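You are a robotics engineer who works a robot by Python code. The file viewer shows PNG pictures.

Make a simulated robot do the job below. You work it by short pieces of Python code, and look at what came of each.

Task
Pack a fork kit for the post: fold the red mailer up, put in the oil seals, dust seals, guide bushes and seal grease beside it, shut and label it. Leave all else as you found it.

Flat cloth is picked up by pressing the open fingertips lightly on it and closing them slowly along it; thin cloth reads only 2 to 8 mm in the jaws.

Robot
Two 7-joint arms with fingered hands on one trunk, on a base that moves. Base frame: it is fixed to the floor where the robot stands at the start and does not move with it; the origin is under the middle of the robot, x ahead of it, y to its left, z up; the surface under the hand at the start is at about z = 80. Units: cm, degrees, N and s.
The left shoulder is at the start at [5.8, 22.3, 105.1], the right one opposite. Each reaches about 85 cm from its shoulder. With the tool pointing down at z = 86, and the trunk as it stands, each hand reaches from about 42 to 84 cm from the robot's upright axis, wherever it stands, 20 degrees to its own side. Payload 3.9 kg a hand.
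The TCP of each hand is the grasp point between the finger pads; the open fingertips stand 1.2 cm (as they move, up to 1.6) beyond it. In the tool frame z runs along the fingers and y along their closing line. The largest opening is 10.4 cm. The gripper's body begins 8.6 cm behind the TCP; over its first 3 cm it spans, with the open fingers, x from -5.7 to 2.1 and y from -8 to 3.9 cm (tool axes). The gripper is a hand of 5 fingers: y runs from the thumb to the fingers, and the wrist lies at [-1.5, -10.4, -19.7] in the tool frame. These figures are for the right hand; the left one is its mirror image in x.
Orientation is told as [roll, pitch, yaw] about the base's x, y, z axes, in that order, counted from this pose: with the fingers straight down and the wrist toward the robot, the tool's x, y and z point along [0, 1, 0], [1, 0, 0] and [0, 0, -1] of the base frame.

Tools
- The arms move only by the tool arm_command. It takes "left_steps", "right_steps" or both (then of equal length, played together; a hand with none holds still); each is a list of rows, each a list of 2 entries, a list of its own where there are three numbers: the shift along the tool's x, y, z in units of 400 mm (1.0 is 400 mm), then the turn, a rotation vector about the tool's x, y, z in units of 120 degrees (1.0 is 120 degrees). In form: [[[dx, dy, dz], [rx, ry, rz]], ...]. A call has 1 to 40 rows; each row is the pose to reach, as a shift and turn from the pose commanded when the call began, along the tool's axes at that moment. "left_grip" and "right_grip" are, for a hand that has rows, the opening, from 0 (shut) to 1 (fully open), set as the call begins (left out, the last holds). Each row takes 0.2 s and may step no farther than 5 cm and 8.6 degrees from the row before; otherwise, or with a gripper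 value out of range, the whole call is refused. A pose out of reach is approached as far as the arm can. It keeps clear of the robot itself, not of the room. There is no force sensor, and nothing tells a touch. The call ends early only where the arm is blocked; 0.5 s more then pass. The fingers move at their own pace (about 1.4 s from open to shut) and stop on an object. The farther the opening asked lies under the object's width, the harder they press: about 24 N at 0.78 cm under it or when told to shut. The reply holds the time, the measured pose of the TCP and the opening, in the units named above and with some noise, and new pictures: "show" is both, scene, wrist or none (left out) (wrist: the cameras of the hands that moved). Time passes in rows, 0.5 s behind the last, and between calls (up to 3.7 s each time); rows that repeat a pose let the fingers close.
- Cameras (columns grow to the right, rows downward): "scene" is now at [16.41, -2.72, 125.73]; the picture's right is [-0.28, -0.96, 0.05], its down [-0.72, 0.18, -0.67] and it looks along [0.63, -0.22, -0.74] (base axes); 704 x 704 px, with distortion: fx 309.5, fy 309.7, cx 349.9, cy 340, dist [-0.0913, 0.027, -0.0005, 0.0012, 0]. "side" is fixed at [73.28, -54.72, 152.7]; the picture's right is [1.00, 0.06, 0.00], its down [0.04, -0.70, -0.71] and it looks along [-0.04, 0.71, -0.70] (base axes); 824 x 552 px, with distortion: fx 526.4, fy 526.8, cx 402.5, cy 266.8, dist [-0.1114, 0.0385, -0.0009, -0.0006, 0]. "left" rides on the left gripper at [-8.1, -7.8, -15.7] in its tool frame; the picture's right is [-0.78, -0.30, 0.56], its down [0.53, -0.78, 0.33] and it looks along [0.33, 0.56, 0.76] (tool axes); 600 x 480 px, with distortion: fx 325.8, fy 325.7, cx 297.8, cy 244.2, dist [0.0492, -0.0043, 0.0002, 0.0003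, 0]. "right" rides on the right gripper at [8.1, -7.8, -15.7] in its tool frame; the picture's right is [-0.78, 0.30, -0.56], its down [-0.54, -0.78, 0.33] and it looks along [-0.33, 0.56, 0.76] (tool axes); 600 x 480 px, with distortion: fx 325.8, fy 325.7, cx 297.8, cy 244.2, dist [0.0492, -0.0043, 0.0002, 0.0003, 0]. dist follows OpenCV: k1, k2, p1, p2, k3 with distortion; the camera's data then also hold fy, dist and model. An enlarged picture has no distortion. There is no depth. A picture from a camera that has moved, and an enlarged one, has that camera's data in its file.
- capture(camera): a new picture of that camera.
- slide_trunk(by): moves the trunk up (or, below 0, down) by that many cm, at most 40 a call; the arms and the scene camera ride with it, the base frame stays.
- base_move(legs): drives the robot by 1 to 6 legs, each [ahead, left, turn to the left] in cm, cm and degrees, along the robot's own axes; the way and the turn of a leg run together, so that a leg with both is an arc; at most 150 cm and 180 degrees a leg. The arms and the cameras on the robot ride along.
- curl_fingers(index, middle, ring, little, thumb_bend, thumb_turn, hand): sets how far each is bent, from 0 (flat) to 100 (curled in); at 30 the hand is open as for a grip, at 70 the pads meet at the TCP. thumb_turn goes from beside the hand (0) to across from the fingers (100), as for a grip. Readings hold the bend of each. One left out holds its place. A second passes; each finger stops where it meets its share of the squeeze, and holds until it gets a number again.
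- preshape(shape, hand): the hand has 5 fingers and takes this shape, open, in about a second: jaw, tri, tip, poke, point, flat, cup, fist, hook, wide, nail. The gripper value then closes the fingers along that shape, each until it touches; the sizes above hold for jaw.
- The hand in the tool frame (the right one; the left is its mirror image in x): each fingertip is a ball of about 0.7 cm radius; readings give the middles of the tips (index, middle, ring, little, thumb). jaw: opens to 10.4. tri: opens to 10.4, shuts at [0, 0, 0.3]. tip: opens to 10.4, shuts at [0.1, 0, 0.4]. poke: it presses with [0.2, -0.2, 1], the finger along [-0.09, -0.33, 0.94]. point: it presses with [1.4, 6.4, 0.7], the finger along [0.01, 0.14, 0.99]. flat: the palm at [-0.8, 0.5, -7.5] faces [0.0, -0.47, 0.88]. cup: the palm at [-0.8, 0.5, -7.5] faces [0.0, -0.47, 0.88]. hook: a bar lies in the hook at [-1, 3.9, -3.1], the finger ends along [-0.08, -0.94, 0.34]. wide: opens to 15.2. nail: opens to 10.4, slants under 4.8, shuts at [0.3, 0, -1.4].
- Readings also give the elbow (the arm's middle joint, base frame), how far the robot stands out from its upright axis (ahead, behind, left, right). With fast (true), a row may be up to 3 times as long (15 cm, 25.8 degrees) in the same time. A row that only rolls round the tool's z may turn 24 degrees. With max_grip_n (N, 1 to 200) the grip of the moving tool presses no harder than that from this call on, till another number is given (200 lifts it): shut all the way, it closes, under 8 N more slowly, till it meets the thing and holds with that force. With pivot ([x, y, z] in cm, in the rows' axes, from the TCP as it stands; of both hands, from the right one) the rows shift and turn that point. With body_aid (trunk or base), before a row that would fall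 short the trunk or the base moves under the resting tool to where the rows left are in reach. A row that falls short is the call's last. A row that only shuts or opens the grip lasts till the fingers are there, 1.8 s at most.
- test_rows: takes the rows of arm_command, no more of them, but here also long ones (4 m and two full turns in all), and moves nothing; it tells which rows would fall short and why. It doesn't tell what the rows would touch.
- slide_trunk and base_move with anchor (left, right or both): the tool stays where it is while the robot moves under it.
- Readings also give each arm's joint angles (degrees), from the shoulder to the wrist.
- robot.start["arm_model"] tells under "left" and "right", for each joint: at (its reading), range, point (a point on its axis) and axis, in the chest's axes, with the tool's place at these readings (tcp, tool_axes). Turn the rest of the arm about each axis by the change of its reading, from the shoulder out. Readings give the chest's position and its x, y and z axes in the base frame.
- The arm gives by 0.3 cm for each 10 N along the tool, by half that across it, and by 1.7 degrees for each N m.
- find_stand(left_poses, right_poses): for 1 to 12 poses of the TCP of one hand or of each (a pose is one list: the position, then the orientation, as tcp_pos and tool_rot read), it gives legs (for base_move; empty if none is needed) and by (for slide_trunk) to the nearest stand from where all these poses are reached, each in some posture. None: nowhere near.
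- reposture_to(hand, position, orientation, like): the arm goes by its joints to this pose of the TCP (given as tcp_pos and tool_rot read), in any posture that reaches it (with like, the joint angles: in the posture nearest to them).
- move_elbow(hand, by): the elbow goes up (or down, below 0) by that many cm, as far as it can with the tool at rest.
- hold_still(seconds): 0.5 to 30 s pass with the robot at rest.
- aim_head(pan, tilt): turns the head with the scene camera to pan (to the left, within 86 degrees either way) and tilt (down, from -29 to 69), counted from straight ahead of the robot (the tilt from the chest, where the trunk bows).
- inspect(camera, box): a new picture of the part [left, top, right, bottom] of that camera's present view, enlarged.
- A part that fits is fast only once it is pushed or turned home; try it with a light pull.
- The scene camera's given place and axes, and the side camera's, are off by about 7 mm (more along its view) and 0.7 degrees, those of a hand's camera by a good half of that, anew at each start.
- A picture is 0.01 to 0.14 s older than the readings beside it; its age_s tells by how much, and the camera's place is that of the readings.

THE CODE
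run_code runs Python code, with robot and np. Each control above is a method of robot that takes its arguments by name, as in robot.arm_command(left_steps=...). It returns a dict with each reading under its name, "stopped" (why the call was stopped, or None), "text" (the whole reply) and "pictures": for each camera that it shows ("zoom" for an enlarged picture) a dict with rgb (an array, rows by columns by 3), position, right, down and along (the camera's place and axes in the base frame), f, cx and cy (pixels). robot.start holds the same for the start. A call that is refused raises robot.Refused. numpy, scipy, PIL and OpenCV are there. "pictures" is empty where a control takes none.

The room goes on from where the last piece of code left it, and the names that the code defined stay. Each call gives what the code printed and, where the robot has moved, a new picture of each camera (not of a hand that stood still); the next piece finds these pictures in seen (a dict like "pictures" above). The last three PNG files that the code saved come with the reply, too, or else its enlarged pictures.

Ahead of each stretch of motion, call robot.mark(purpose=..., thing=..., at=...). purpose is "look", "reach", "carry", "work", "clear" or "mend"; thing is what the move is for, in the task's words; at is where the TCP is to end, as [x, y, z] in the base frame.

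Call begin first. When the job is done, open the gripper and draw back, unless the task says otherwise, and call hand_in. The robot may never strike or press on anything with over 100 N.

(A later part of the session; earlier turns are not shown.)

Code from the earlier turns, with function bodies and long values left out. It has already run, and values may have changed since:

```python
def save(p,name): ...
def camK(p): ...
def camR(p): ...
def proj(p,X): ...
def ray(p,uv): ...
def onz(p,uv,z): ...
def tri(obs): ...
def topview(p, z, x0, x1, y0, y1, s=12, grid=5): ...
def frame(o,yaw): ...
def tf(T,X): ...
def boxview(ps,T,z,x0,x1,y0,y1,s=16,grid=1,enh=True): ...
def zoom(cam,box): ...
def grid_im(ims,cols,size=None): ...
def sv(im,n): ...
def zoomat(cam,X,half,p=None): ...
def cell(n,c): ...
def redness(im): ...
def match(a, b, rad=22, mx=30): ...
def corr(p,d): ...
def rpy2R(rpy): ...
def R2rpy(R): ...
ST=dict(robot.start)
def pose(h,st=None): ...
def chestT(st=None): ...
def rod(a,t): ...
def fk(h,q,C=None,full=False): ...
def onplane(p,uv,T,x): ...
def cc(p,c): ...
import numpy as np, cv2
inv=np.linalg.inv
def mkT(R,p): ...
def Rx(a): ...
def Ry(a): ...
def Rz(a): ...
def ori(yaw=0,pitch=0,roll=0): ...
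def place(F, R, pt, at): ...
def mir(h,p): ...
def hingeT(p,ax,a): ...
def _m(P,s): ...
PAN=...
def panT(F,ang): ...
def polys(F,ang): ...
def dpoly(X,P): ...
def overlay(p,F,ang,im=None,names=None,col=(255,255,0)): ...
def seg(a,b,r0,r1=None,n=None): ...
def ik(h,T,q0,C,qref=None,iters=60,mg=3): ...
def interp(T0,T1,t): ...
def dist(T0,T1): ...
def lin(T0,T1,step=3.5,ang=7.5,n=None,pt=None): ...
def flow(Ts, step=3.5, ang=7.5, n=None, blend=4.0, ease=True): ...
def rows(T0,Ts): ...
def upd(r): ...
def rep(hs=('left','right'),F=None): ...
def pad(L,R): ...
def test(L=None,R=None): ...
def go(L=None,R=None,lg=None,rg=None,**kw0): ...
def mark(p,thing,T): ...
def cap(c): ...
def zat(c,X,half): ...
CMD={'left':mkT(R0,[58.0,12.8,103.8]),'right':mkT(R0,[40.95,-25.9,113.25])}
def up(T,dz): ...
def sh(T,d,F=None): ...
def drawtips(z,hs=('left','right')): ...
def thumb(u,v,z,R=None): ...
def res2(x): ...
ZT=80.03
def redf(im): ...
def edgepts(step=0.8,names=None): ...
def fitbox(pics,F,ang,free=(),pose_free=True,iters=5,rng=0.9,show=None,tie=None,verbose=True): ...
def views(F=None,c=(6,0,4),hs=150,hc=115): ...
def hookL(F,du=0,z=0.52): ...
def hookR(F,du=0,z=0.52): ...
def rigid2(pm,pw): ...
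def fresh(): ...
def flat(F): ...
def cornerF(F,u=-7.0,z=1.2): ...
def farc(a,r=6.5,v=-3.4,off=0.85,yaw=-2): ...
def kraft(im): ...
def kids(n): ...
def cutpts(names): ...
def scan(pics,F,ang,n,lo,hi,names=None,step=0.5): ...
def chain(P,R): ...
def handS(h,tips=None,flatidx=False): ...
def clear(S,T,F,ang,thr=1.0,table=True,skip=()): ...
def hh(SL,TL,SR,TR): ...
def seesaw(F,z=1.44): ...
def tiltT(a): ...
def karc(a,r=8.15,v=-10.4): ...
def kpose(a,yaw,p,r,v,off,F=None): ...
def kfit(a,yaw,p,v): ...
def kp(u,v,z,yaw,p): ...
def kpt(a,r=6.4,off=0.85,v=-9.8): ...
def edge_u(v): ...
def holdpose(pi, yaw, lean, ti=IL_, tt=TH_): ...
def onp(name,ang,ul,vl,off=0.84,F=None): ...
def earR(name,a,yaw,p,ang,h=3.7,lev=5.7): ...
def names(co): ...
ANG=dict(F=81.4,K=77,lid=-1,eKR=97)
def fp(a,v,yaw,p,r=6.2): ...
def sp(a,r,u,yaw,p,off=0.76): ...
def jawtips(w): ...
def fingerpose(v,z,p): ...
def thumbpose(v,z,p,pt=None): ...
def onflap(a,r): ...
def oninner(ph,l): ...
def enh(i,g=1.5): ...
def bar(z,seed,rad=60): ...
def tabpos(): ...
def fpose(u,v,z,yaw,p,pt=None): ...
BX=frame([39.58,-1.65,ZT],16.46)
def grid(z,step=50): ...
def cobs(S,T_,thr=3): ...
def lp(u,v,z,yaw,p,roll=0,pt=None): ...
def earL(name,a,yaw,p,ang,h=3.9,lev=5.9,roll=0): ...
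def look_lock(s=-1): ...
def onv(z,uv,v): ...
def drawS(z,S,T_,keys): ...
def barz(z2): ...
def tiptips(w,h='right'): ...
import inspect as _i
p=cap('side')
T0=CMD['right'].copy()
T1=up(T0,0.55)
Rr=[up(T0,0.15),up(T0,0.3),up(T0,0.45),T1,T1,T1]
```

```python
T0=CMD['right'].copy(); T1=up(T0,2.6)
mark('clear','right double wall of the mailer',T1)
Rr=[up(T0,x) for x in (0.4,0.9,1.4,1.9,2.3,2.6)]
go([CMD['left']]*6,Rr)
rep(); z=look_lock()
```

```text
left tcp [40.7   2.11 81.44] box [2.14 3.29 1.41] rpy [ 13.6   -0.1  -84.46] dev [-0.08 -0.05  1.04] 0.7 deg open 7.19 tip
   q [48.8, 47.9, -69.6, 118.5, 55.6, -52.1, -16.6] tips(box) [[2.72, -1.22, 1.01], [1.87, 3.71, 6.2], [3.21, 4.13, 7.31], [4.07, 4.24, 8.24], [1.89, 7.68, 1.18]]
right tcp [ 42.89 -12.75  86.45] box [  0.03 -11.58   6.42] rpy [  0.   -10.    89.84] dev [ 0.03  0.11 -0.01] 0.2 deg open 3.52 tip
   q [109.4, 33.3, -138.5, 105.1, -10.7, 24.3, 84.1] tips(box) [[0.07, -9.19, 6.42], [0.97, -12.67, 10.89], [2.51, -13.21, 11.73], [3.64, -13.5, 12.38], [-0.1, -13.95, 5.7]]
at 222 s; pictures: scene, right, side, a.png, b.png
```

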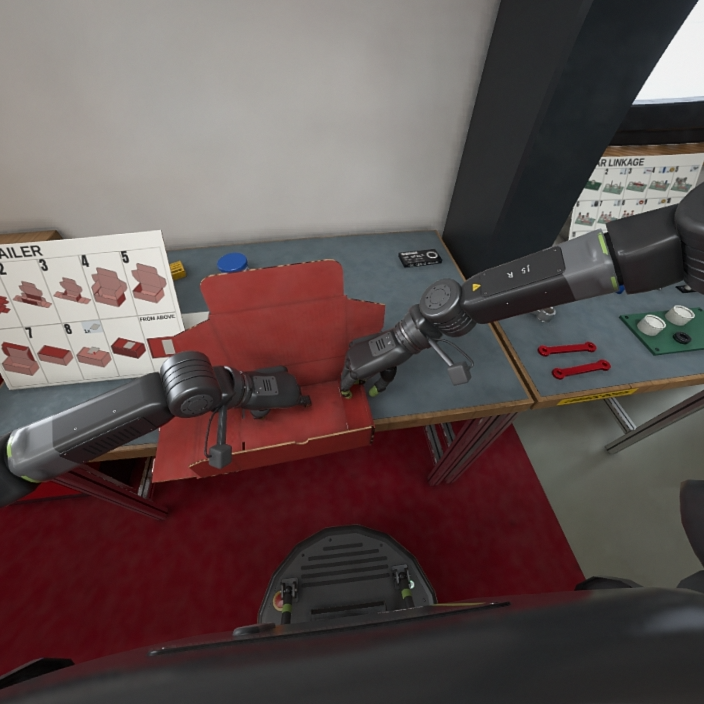

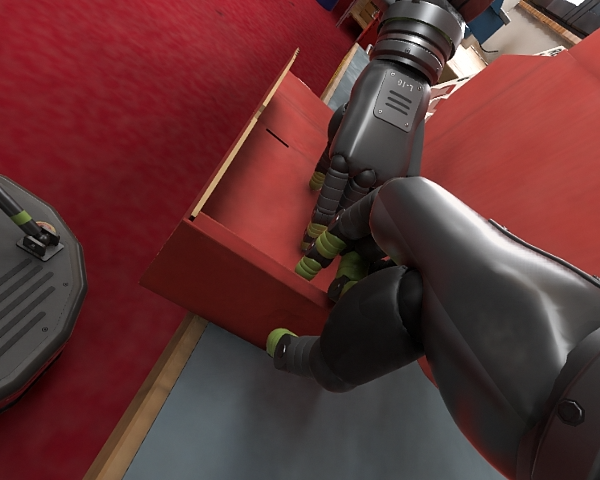

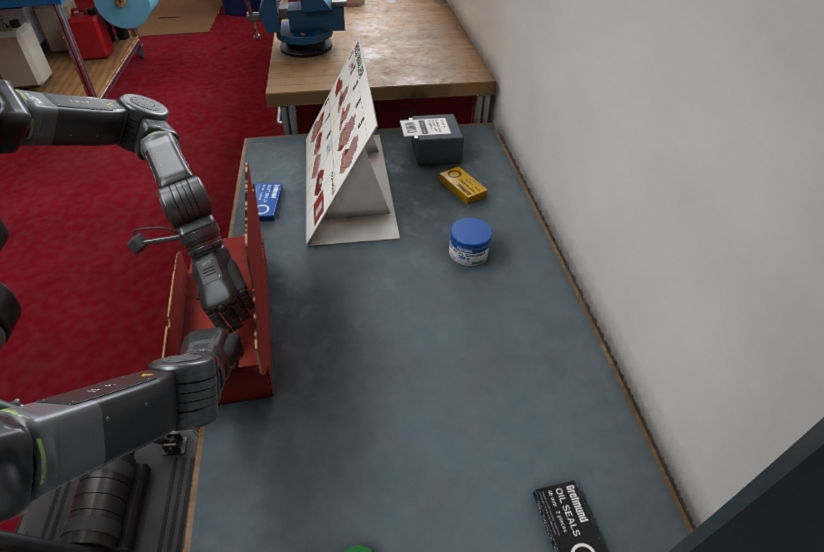

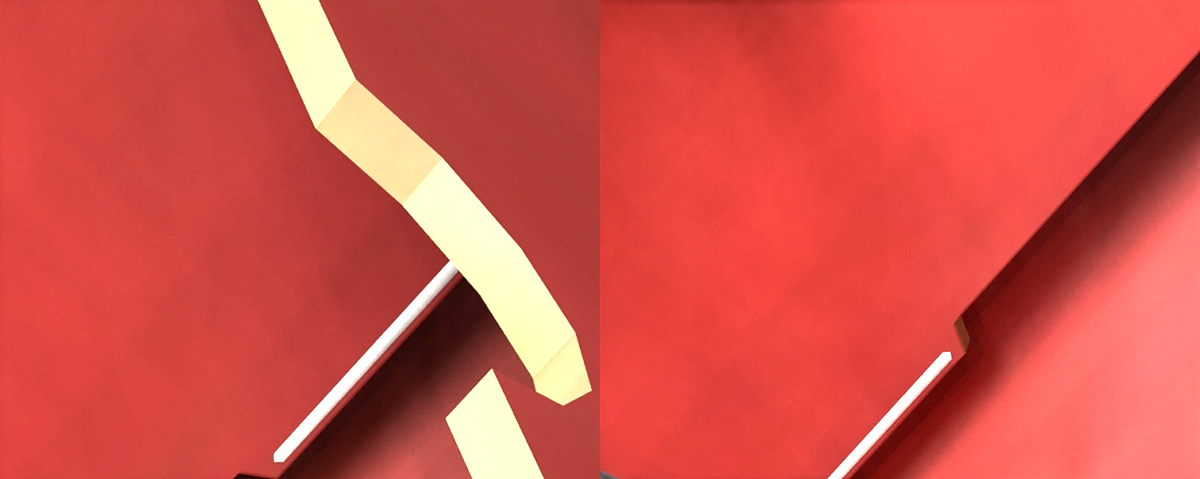

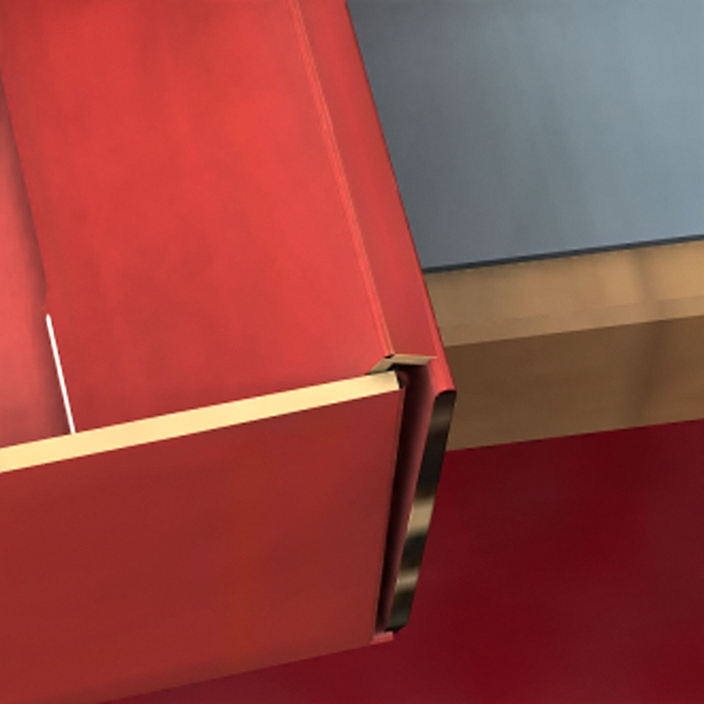

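```python
pl=cap('left'); sv(enh(pl['rgb'],1.6),'a')
z1=zat('scene',tf(BX,np.array([[-7.6,-11.8,7.9]]))[0],6); sv(grid(dict(rgb=enh(z1['rgb'],1.6))),'b')
z2=zat('right',tf(BX,np.array([[-7.6,-11.8,7.9]]))[0],30); sv(grid(dict(rgb=enh(z2['rgb'],2.0))),'c')
print(z1['position'],tf(inv(BX),np.array([z1['position']])),z1['f'])
print(tf(inv(BX),np.array([z2['position']])),z2['f'])
print(tf(inv(BX),np.array([pl['position']])))
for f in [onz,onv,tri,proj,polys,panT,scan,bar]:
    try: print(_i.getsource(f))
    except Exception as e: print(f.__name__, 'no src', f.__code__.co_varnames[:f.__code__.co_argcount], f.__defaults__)
print(PAN)
```

```text
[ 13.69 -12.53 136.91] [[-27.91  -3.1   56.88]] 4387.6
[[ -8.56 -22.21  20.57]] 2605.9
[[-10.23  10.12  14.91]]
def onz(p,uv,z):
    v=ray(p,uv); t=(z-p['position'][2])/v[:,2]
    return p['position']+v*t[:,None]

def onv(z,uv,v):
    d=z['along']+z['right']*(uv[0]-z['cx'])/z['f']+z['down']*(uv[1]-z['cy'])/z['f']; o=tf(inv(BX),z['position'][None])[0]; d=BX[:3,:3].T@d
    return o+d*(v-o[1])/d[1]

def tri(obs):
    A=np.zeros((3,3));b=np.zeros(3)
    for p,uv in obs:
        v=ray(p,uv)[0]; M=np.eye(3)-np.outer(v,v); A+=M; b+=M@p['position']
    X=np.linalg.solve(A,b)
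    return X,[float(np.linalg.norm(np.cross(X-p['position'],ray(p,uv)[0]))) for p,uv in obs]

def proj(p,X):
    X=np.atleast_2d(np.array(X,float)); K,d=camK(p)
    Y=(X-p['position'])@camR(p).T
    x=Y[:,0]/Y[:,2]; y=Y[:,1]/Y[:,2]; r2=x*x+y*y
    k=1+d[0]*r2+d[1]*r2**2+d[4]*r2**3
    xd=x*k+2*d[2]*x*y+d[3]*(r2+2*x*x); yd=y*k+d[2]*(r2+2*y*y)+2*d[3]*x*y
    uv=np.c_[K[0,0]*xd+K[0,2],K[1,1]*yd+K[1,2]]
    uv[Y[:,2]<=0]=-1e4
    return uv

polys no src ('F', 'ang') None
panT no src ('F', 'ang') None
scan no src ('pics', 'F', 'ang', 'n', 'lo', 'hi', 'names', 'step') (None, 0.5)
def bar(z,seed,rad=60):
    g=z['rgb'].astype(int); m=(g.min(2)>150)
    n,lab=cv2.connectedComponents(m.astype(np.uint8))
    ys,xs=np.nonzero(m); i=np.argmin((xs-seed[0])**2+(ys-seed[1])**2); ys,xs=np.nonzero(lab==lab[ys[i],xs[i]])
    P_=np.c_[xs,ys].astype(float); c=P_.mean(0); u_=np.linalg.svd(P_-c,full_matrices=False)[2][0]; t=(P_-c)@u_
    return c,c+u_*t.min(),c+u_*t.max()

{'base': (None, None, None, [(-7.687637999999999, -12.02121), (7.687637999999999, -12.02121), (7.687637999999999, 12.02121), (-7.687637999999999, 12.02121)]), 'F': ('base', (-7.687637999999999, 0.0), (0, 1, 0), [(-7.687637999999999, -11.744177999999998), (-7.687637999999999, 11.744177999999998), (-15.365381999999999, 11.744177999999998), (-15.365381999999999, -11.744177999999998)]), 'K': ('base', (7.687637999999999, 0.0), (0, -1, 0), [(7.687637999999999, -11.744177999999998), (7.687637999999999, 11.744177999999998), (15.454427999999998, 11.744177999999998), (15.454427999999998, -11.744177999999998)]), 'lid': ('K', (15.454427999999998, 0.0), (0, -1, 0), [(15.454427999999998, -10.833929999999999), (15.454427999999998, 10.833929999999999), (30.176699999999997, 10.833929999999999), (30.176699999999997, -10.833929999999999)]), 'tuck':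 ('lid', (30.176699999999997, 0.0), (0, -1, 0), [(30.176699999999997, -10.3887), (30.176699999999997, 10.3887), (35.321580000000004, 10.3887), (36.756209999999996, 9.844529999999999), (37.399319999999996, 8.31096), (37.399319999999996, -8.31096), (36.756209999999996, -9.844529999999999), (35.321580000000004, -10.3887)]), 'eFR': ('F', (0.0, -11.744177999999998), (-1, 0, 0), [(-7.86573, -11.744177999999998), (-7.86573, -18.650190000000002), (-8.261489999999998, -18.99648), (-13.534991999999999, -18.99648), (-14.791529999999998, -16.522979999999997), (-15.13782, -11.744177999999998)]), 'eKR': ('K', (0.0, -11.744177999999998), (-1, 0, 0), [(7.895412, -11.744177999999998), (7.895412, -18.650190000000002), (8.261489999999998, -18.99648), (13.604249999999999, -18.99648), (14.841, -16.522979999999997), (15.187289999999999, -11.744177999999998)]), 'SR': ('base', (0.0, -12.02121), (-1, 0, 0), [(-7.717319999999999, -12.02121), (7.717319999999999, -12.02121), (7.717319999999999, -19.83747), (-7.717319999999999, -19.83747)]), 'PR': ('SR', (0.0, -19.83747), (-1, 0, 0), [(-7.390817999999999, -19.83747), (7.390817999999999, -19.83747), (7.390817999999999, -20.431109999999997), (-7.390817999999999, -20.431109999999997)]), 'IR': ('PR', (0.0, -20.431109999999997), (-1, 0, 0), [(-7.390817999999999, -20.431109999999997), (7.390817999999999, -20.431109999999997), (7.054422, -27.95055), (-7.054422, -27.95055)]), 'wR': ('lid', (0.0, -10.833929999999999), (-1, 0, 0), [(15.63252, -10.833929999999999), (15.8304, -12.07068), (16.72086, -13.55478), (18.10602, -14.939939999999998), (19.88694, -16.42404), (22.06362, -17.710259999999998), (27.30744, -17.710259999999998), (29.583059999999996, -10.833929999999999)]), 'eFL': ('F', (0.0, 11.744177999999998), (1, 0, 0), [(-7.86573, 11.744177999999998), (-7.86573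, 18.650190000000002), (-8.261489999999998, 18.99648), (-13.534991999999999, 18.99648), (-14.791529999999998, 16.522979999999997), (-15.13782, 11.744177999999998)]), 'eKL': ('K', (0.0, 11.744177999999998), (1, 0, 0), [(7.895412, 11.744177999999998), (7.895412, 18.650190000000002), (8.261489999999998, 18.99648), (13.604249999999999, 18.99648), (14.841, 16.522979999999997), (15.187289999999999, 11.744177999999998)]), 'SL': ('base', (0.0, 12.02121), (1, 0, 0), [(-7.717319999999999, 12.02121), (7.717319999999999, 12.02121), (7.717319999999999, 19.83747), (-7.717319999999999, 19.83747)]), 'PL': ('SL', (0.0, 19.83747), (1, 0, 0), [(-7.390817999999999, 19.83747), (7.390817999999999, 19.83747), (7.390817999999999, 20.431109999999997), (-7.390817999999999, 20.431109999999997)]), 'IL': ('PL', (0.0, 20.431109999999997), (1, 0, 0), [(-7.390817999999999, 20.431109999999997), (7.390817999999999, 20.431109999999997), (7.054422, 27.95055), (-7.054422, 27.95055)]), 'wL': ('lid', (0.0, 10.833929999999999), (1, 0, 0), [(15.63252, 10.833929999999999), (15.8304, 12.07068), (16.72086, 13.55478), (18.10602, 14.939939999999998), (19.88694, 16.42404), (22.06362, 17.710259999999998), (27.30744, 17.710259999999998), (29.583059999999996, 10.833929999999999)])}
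at 222 s; pictures: a.png, b.png, c.png
```

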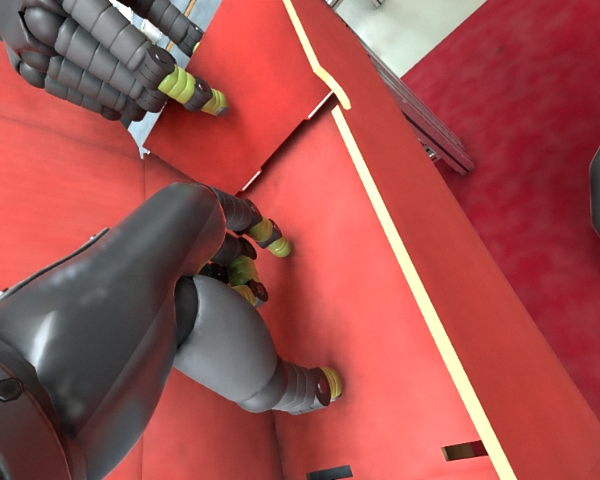

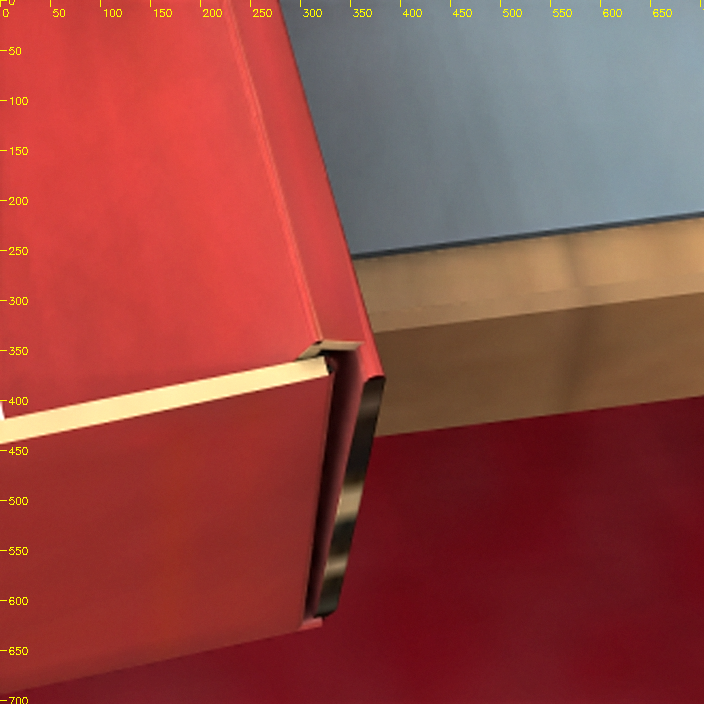

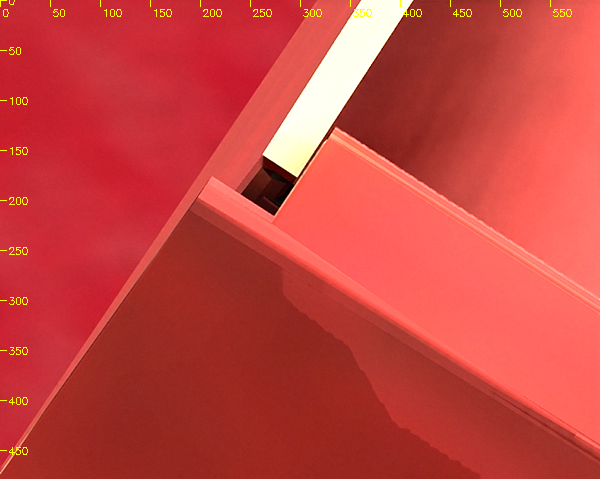

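```python
def onu(z,uv,u):
    d=ray(z,uv)[0]; o=tf(inv(BX),z['position'][None])[0]; d=BX[:3,:3].T@d
    return o+d*(u-o[0])/d[0]
for nm,uv in [('spine outer',(361,343)),('spine inner top',(321,340)),('spine inner bot',(320,349)),('flap end',(300,357)),('wall top',(375,378)),('wall bot',(324,614)),('Ftop',(325,365))]:
    print(nm,onu(z1,uv,-7.39 if 'wall' not in nm and nm!='Ftop' else -7.72).round(2))
za=zat('left',tf(BX,np.array([[4,-9.3,1]]))[0],32); zb=zat('left',tf(BX,np.array([[-3.5,-9.3,1]]))[0],32)
zs=zat('scene',tf(BX,np.array([[-3.5,-9.3,1]]))[0],14)
sv(grid(dict(rgb=np.concatenate([enh(za['rgb'],1.6),enh(zb['rgb'],1.6)],1))),'a'); sv(grid(dict(rgb=enh(zs['rgb'],1.6))),'b')
zs2=zat('side',tf(BX,np.array([[0,-11,5]]))[0],60); sv(grid(dict(rgb=enh(zs2['rgb'],2.0))),'c')
```

```text
spine outer [ -7.39 -11.79   8.08]
spine inner top [ -7.39 -11.29   8.4 ]
spine inner bot [ -7.39 -11.29   8.15]
flap end [ -7.39 -11.05   8.04]
wall top [ -7.72 -11.89   7.78]
wall bot [ -7.72 -11.68   0.54]
Ftop [ -7.72 -11.24   8.45]
at 222 s; pictures: a.png, b.png, c.png
```

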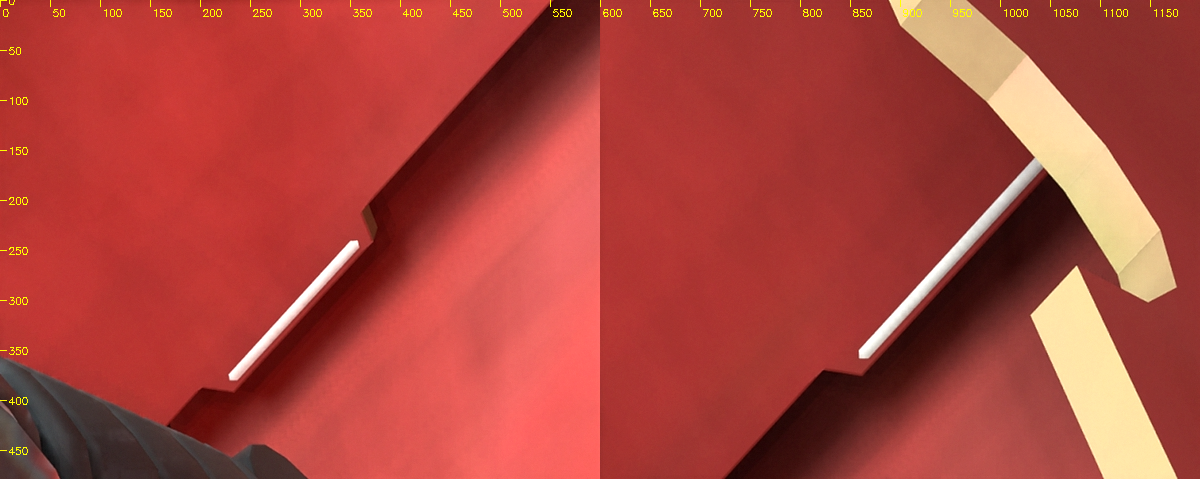

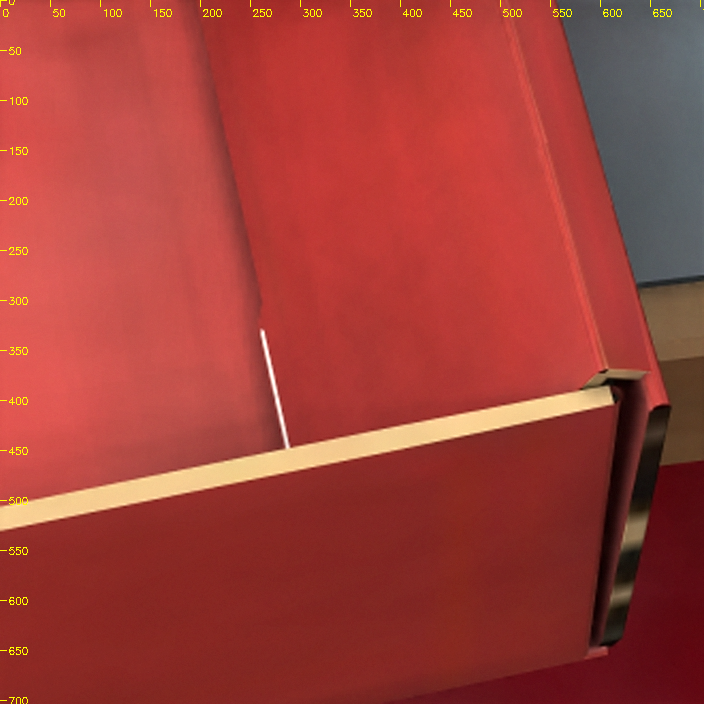

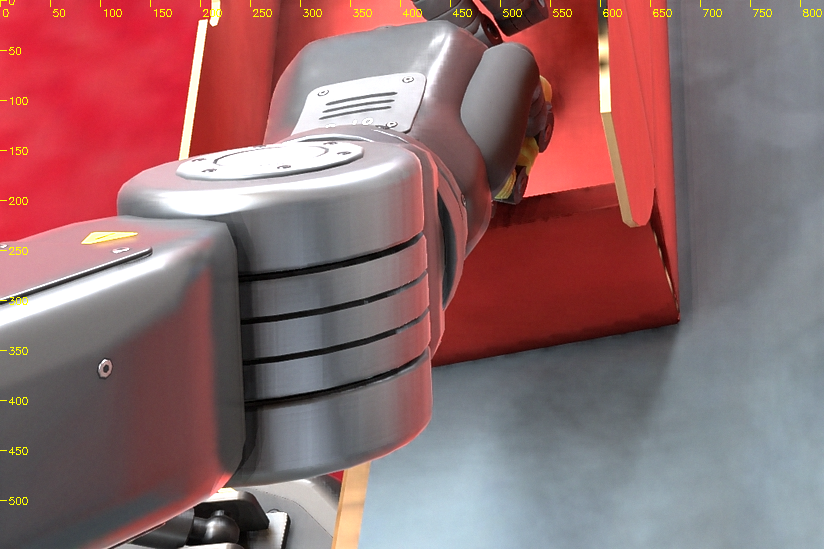

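```python
X,e=tri([(zb,(862-600,356)),(zs,(262,330))]); print(tf(inv(BX),X[None]).round(2),e)
for uv in [(355,243),(232,377)]:
    print([onv(za,uv,v).round(2) for v in (-8,-7.5)])
print([onv(zb,(262,356),v).round(2) for v in (-8,-7.5)])
SRm=handS('right'); TRm=pose('right')
for k in ('f0','f1','thumb'):
    print(k, np.c_[tf(inv(BX)@TRm,SRm[k][:,:3]),SRm[k][:,3]].round(2)[::2].tolist())
print(ST.keys())
print(ST.get('right_finger_bends'),ST.get('right_bends'))
```

```text
[[-2.88 -8.09  1.35]] [0.004363726884932283, 0.00436372688493105]
[array([ 2.78, -8.  ,  1.45]), array([ 2.42, -7.5 ,  1.82])]
[array([ 5.04, -8.  ,  1.47]), array([ 4.62, -7.5 ,  1.84])]
[array([-2.91, -8.  ,  1.42]), array([-3.12, -7.5 ,  1.79])]
f0 [[-1.27, -9.72, 14.87, 1.1], [-1.08, -9.56, 13.63, 1.07], [-0.88, -9.39, 12.38, 1.03], [-0.69, -9.23, 11.13, 1.0], [-0.6, -9.15, 10.51, 0.98], [-0.4, -9.12, 9.36, 0.93], [-0.2, -9.09, 8.21, 0.88], [-0.13, -9.11, 7.76, 0.84], [-0.0, -9.16, 6.87, 0.76]]
f1 [[1.04, -9.51, 14.81, 1.1], [1.03, -9.39, 13.58, 1.07], [1.02, -9.26, 12.35, 1.04], [1.01, -9.14, 11.12, 1.01], [1.01, -9.01, 9.89, 0.98], [1.0, -9.54, 9.8, 0.96], [0.99, -10.59, 9.62, 0.92], [0.98, -11.64, 9.44, 0.88], [0.98, -11.9, 9.8, 0.84], [0.97, -12.41, 10.53, 0.76]]
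thumb [[-0.28, -16.15, 15.06, 1.5], [-0.25, -15.76, 13.37, 1.4], [-0.22, -15.36, 11.69, 1.3], [-0.2, -15.16, 10.85, 1.25], [-0.18, -14.89, 9.7, 1.17], [-0.15, -14.62, 8.56, 1.08], [-0.13, -14.36, 7.41, 1.0], [-0.11, -14.09, 6.27, 0.91]]
dict_keys(['stopped', 'text', 'clock', 'left_tcp_pos', 'left_tool_rot', 'left_opening', 'left_shape', 'left_bend', 'left_fingertips', 'left_joint angles', 'left_elbow', 'right_tcp_pos', 'right_tool_rot', 'right_opening', 'right_shape', 'right_bend', 'right_fingertips', 'right_joint angles', 'right_elbow', 'trunk travel left (down, up)', 'robot x, y, heading', 'stands out', 'chest position', 'chest axes', 'head pan, tilt', 'pictures', 'arm_model', "left joints allow a turn about the tool's z of", "right joints allow a turn about the tool's z of"])
None None
at 222 s; pictures: none, as the robot has not moved
```

```python
def drawS(z,S,T,keys,im=None,col=(0,255,255)):
    im=enh(z['rgb'],2.0).copy() if im is None else im
    for k in keys:
        X=tf(T,S[k][:,:3]); uv=proj(z,X); d=(X-z['position'])@z['along']
        for (a,b),r,dd in zip(uv,S[k][:,3],d):
            cv2.circle(im,(int(a),int(b)),int(z['f']*r/dd),col,1)
    return im
za=zat('left',tf(BX,np.array([[1,-10.5,9.5]]))[0],90)
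zb=zat('right',tf(BX,np.array([[1,-11.3,9]]))[0],70)
sv(np.concatenate([enh(za['rgb'],2.0),drawS(za,SRm,TRm,['f1'])],1),'a')
sv(np.concatenate([enh(zb['rgb'],2.5),drawS(zb,SRm,TRm,['f1'],im=enh(zb['rgb'],2.5).copy())],1),'b')
zs=zat('scene',tf(BX,np.array([[1,-11.3,9]]))[0],35)
sv(enh(zs['rgb'],2.0),'c')
print(ST['right_bend'],ST['left_bend'],ST['right_fingertips'])
print(ST['text'])
```

```text
[57.0, 92.0, 95.0, 96.0, 57.0, 100.0] [41.0, 93.0, 95.0, 96.0, 43.0, 100.0] [[-0.03, 2.36, 0.42], [-0.94, -0.29, -4.59], [-2.49, -0.67, -5.51], [-3.62, -0.84, -6.2], [0.12, -2.46, 0.3]]
clock: 0.0
left_tcp_pos: [58.09, 12.7, 92.77]
left_tool_rot: [0.1, 0.1, 0.0]
left_opening: 10.36
left_shape: jaw
left_bend: [30.0, 30.0, 30.0, 30.0, 30.0, 97.0]
left_fingertips: [[-0.61, 5.83, 0.31], [1.13, 5.85, 0.47], [2.8, 6.05, 0.01], [4.21, 5.72, -1.84], [-0.1, -5.91, 0.17]]
left_joint angles: [64.9, 8.1, -22.2, 101.5, 15.5, -115.0, 25.8]
left_elbow: [33.61, 26.44, 88.31]
right_tcp_pos: [40.97, -25.97, 102.27]
right_tool_rot: [0.0, 0.1, -0.1]
right_opening: 10.37
right_shape: jaw
right_bend: [30.0, 30.0, 30.0, 30.0, 30.0, 97.0]
right_fingertips: [[0.59, 5.84, 0.31], [-1.07, 5.93, 0.47], [-2.76, 5.92, 0.0], [-4.29, 5.62, -1.9], [0.04, -5.99, 0.21]]
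right_joint angles: [84.0, 57.1, -30.5, 130.6, 76.8, -114.9, 56.4]
right_elbow: [24.23, -49.25, 101.58]
trunk travel left (down, up): [-17.5, 21.6]
robot x, y, heading: [-0.23, -0.01, 0.1]
stands out: [65.6, 42.3, 32.4, 57.2]
chest position: [1.99, -0.04, 106.01]
chest axes: [[0.9857, 0.0002, -0.1685], [0.0, 1.0, 0.0011], [0.1685, -0.0011, 0.9857]]
head pan, tilt: [-16.2, 38.8]
at 222 s; pictures: a.png, b.png, c.png
```

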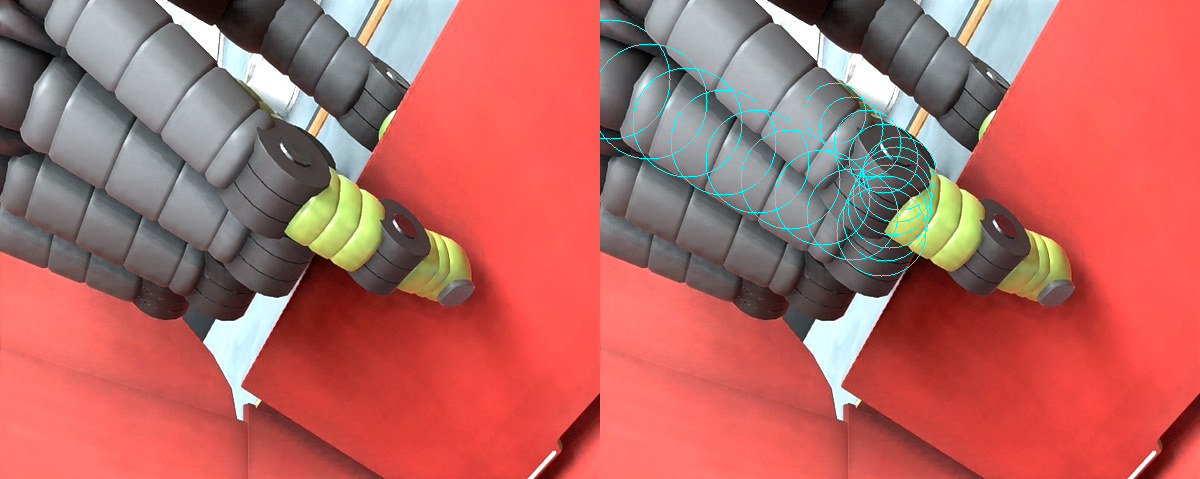

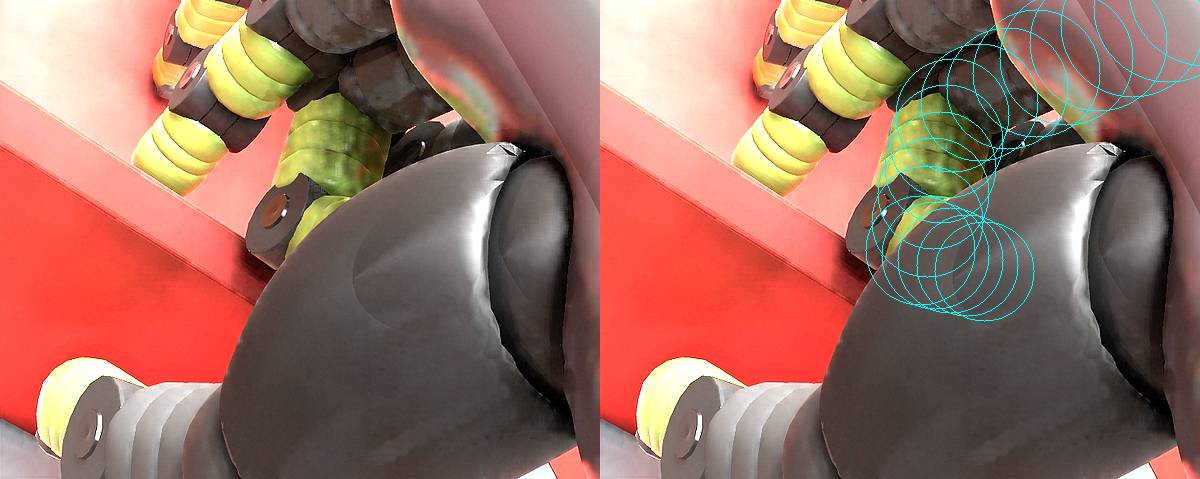

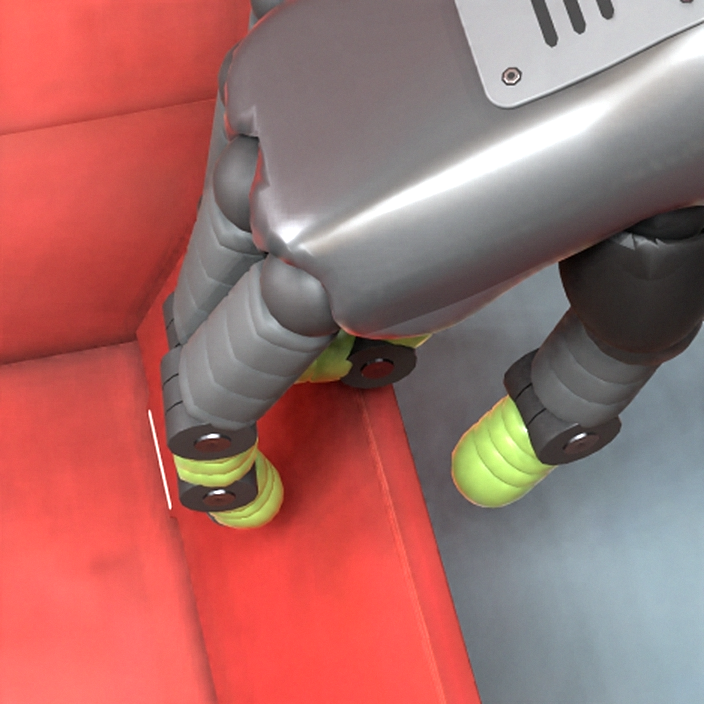

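```python
def B(X): return tf(inv(BX),np.atleast_2d(X)).round(2)
X,e=tri([(zb,(270,212)),(zs,(375,370))]); print('DIP mid hub',B(X),e, tf(inv(TRm),X[None]).round(2))
X,e=tri([(zb,(183,78)),(zs,(218,496)),(za,(403,226))]); print('DIP idx hub',B(X),e)
X,e=tri([(zb,(87,428)),(zs,(582,442))]); print('thumb hub',B(X),e)
# spine edges by height
for z_,uv in [(zb,(150,200)),(zb,(120,222))]:
    print([B(onz(z_,uv,ZT+h)) for h in (8.0,8.2,8.4)])
for uv in [(366,420),(402,420)]:
    print([B(onz(zs,uv,ZT+h)) for h in (8.0,8.2,8.4)])
print([B(onz(za,(300,278),ZT+h)) for h in (8.0,8.2,8.4)])
print(B(za['position']),B(zb['position']),B(zs['position']))
```

```text
DIP mid hub [[  0.14 -11.47   9.43]] [0.18540112390735097, 0.1854011239073591] [[-0.11  0.63 -2.94]]
DIP idx hub [[-0.94 -8.38  7.98]] [0.32847031930405857, 0.17687040439484325, 0.15452905221194752]
thumb hub [[ -1.07 -15.15   7.57]] [0.19985315118542601, 0.19985315118544056]
[array([[ -1.41, -11.42,   8.  ]]), array([[ -1.52, -11.59,   8.2 ]]), array([[ -1.64, -11.76,   8.4 ]])]
[array([[ -1.84, -12.12,   8.  ]]), array([[ -1.94, -12.28,   8.2 ]]), array([[ -2.05, -12.44,   8.4 ]])]
[array([[  0.2 , -11.35,   8.  ]]), array([[  0.09, -11.32,   8.2 ]]), array([[ -0.03, -11.28,   8.4 ]])]
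[array([[  0.06, -11.99,   8.  ]]), array([[ -0.05, -11.95,   8.2 ]]), array([[ -0.16, -11.92,   8.4 ]])]
[array([[  4.23, -12.73,   8.  ]]), array([[  3.81, -12.07,   8.2 ]]), array([[  3.39, -11.41,   8.4 ]])]
[[-10.23  10.12  14.91]] [[ -8.56 -22.21  20.57]] [[-27.91  -3.1   56.88]]
at 222 s; pictures: none, as the robot has not moved
```

```python
DIP=np.array([-0.95,0.63,-2.94])
print(B(tf(pose('right'),DIP[None])),B(tf(CMD['right'],DIP[None])))
Ta=place(BX,ori(90,0),DIP,[0.9,-11.15,9.25])
print(B(Ta[:3,3]))
Rr=flow([CMD['right'],Ta],n=4)
t=test([CMD['left']]*6,Rr+[up(Ta,-0.9),up(Ta,-1.8)]); print(t if not isinstance(t,dict) else t['text'])
S_=handS('right',tips=tiptips(1.0)); print(clear(S_,Ta,BX,ANG,0.8), hh(handS('left'),pose('left'),S_,Ta))
print(ik('right',Ta,np.array(ST['right_joint angles']),chestT()))
```

```text
[[  0.98 -11.48   9.42]] [[  0.95 -11.58   9.44]]
[[ -0.05 -11.78   6.31]]
every row is in reach
left fingertips at the last pose, as now bent (base frame): [[42.5, -1.9, 80.1], [40.4, 2.6, 85.2], [41.5, 3.4, 86.4], [42.4, 3.8, 87.3], [39.2, 6.5, 80.2]]
right fingertips at the last pose, as now bent (base frame): [[42.2, -10.7, 84.1], [43.8, -12.9, 89.1], [45.5, -12.8, 90.0], [46.5, -12.6, 90.7], [43.5, -15.3, 84.2]]
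every row is in reach
left fingertips at the last pose, as now bent (base frame): [[42.5, -1.9, 80.1], [40.4, 2.6, 85.2], [41.5, 3.4, 86.4], [42.4, 3.8, 87.3], [39.2, 6.5, 80.2]]
right fingertips at the last pose, as now bent (base frame): [[42.2, -10.7, 84.1], [43.8, -12.9, 89.1], [45.5, -12.8, 90.0], [46.5, -12.6, 90.7], [43.5, -15.3, 84.2]]
{'f0:eFR': 0.4, 'f0:eKR': 0.5, 'f0:SR': 0.6, 'f0:PR': 0.3, 'f0:IR': 0.0, 'f1:SR': 0.4, 'f1:PR': 0.3, 'f1:IR': 0.3, 'thumb:eFR': 0.4, 'thumb:eKR': 0.5, 'thumb:SR': 0.1, 'thumb:PR': 0.3, 'thumb:IR': 0.7} 6.4
(array([ 111.08,   30.27, -135.48,  106.45,  -37.96,   25.12,  114.25]), np.float64(0.0022322271566464626))
at 222 s; pictures: scene, side
```

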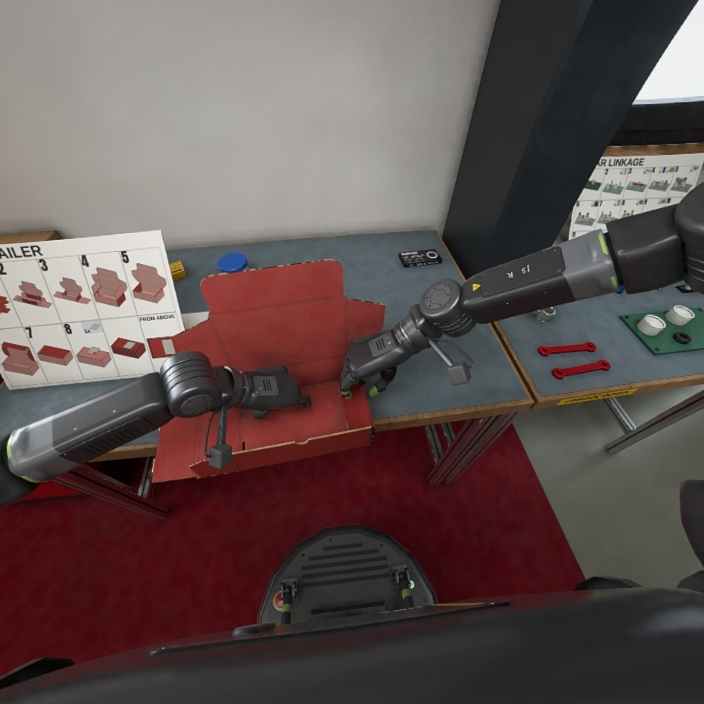

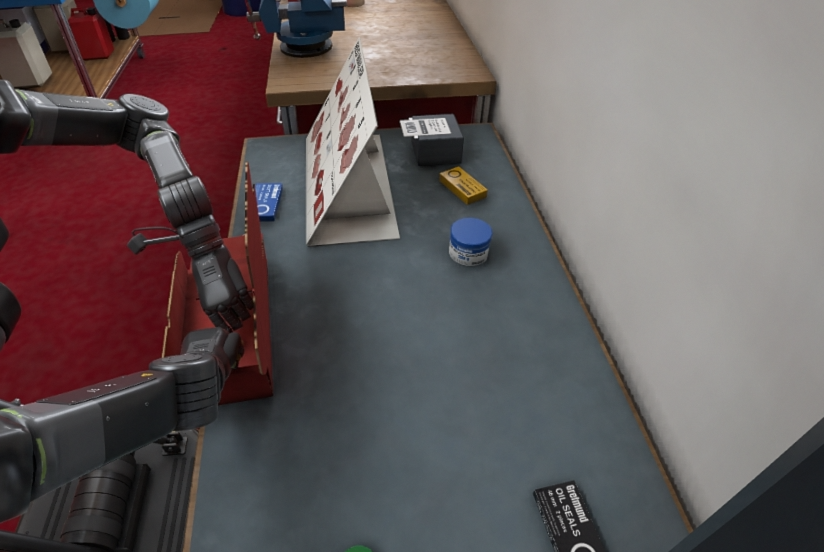

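```python
mark('mend','right double wall of the mailer',Ta)
Rr=flow([CMD['right'],Ta],n=4)+[Ta]*3
go([CMD['left']]*len(Rr),Rr,rg=0.0)
rep(); 
def look_spine(s=-1):
    z1,z2,z3=look_lock(s)
    zs=zat('scene',tf(BX,np.array([[-3,s*11.5,8]]))[0],22); sv(grid(dict(rgb=enh(zs['rgb'],1.8))),'b')
    zb=zat('right' if s<0 else 'left',tf(BX,np.array([[0,s*11.5,8.3]]))[0],55); sv(grid(dict(rgb=enh(zb['rgb'],2.3))),'c')
    return z1,z2,zs,zb
zz=look_spine()
print(B(tf(pose('right'),DIP[None])))
```

```text
left tcp [40.74  2.04 81.39] box [2.16 3.21 1.36] rpy [ 13.6   -0.2  -84.56] dev [-0.06 -0.13  0.99] 0.8 deg open 7.61 tip
   q [48.8, 47.9, -69.6, 118.5, 55.8, -51.9, -16.7] tips(box) [[2.71, -1.23, 1.02], [1.89, 3.64, 6.15], [3.23, 4.06, 7.26], [4.08, 4.17, 8.19], [1.9, 7.85, 1.01]]
right tcp [ 43.   -12.95  86.13] box [  0.08 -11.81   6.1 ] rpy [ 0.1   0.   89.74] dev [ 0.13 -0.03 -0.21] 0.3 deg open 1.48 tip
   q [116.8, 23.4, -145.9, 106.3, -11.0, 20.6, 91.7] tips(box) [[-0.08, -10.72, 5.81], [0.96, -12.06, 11.08], [2.57, -12.52, 11.86], [3.74, -12.57, 12.51], [0.04, -12.52, 5.92]]
[[  1.04 -11.18   9.04]]
at 224 s; pictures: scene, right, left, side, a.png, b.png, c.png
```

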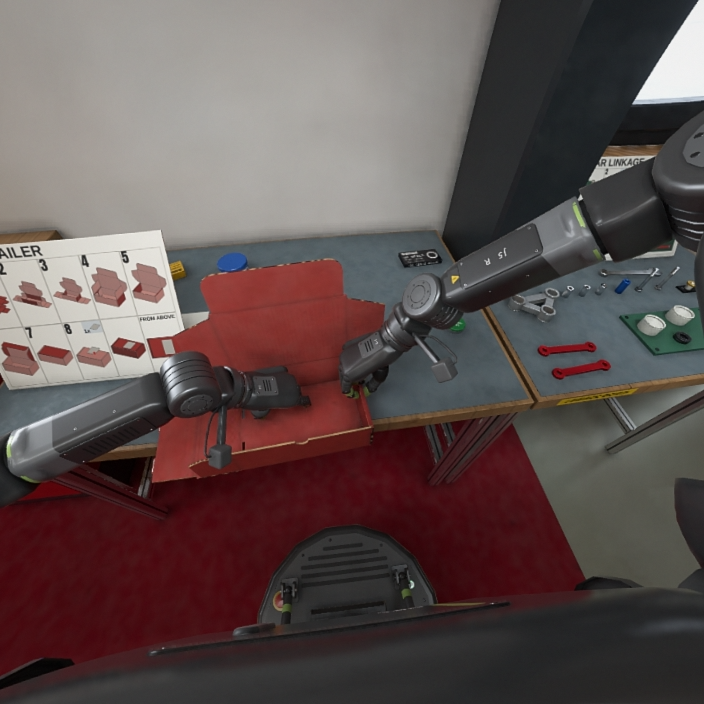

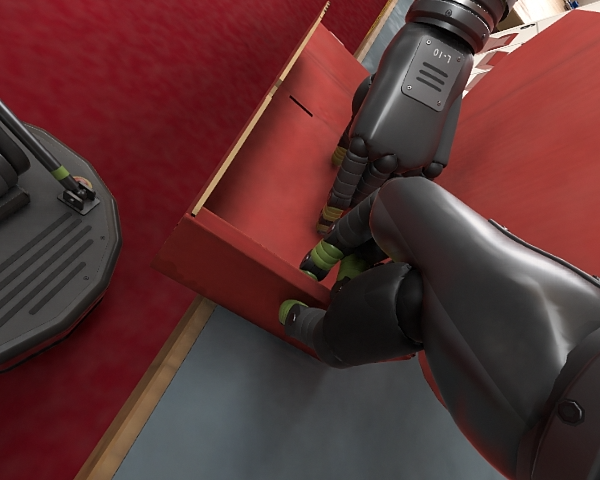

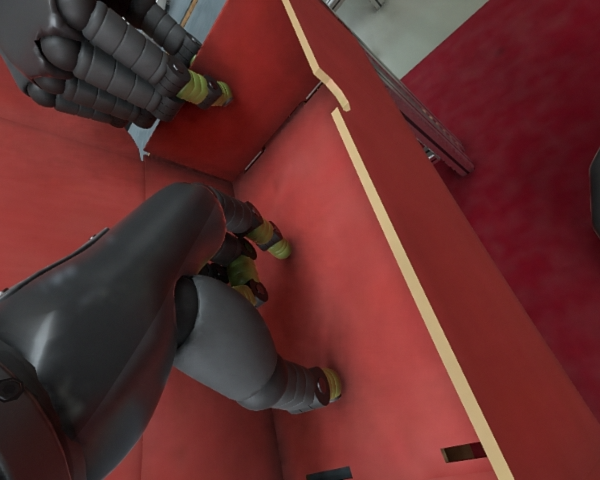

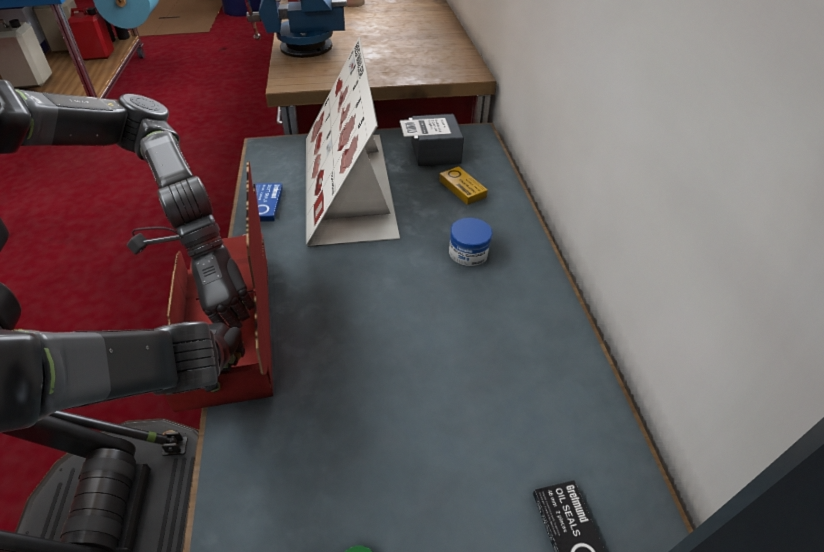

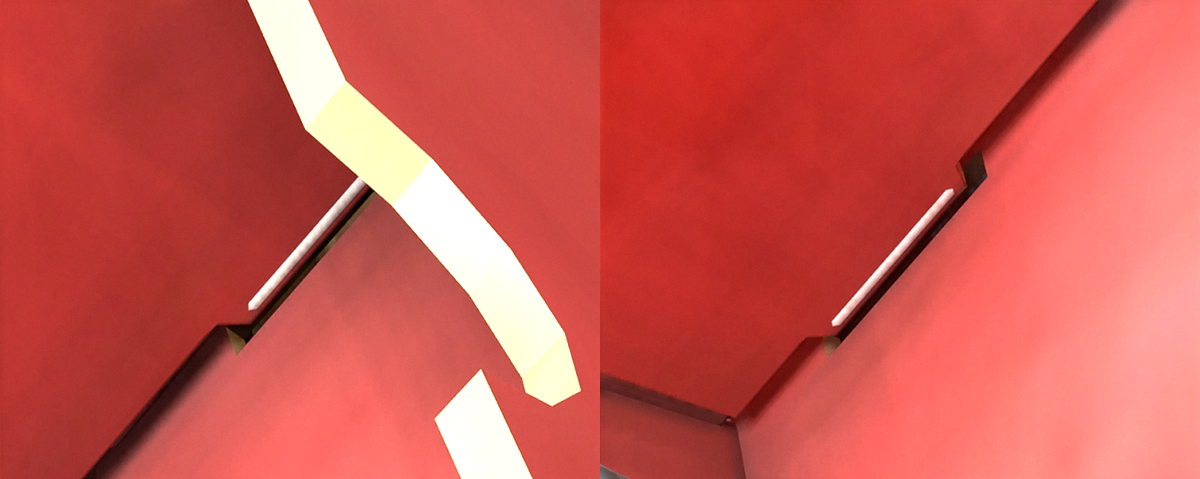

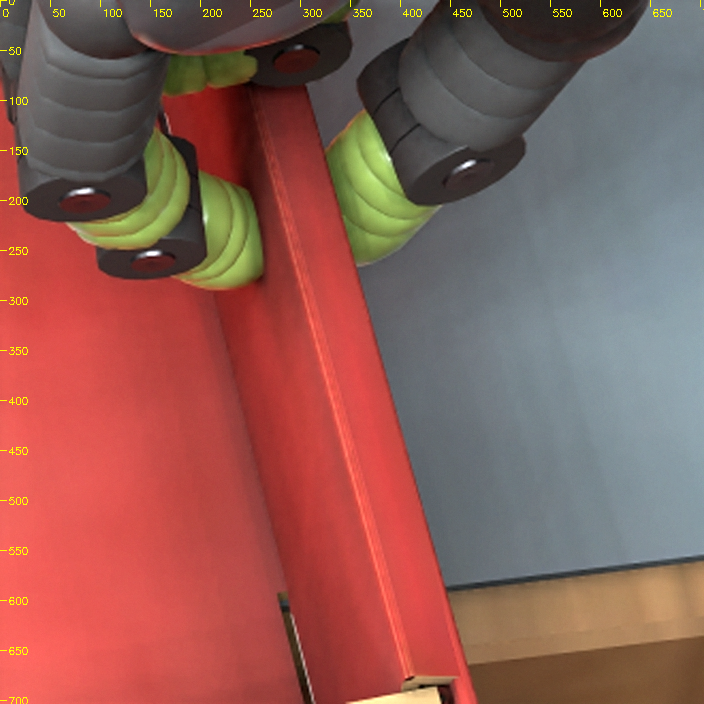

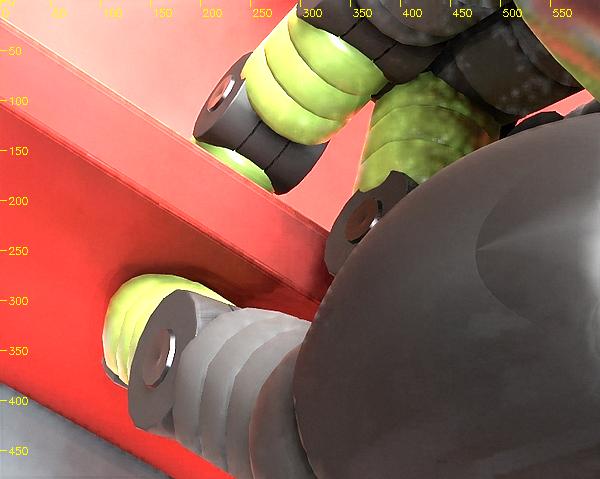

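```python
zs,zb=zz[2],zz[3]
X,e=tri([(zb,(364,220)),(zs,(296,60))]); print('DIP mid hub',B(X),e, tf(inv(pose('right')),X[None]).round(2))
X,e=tri([(zb,(221,92)),(zs,(153,260))]); print('DIP idx hub',B(X),e,tf(inv(pose('right')),X[None]).round(2))
X,e=tri([(zb,(158,357)),(zs,(468,171))]); print('thumb hub',B(X),e)
for uv in [(285,200),(335,200)]: print([B(onz(zs,uv,ZT+h)) for h in (8.0,8.2)])
for uv in [(100,88),(100,152)]: print([B(onz(zb,uv,ZT+h)) for h in (8.0,8.2)])
print(ST['right_bend'],ST['right_fingertips'])
for nm,uv in [('spine outer',(455,677)),('spine inner top',(411,676))]: print(nm,onu(zs,uv,-7.39).round(2))
```

```text
DIP mid hub [[  0.19 -11.45   9.48]] [0.16196081788980157, 0.16196081788979533] [[-0.11  0.35 -3.38]]
DIP idx hub [[-0.98 -9.4   7.17]] [0.2062888559766044, 0.20628885597659466] [[ 1.08  2.4  -1.07]]
thumb hub [[ -0.94 -13.53   7.81]] [0.2112037880482131, 0.21120378804820159]
[array([[ -0.72, -11.12,   8.  ]]), array([[ -0.83, -11.08,   8.2 ]])]
[array([[ -0.86, -11.74,   8.  ]]), array([[ -0.97, -11.7 ,   8.2 ]])]
[array([[ -3.19, -11.01,   8.  ]]), array([[ -3.26, -11.14,   8.2 ]])]
[array([[ -2.88, -11.77,   8.  ]]), array([[ -2.96, -11.89,   8.2 ]])]
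[69.0, 95.0, 97.0, 99.0, 67.0, 100.0] [[0.16, 1.09, 0.29], [-0.87, -0.25, -4.98], [-2.49, -0.7, -5.76], [-3.65, -0.75, -6.42], [0.03, -0.71, 0.18]]
spine outer [ -7.39 -11.55   8.08]
spine inner top [ -7.39 -11.     8.37]
at 224 s; pictures: none, as the robot has not moved
```

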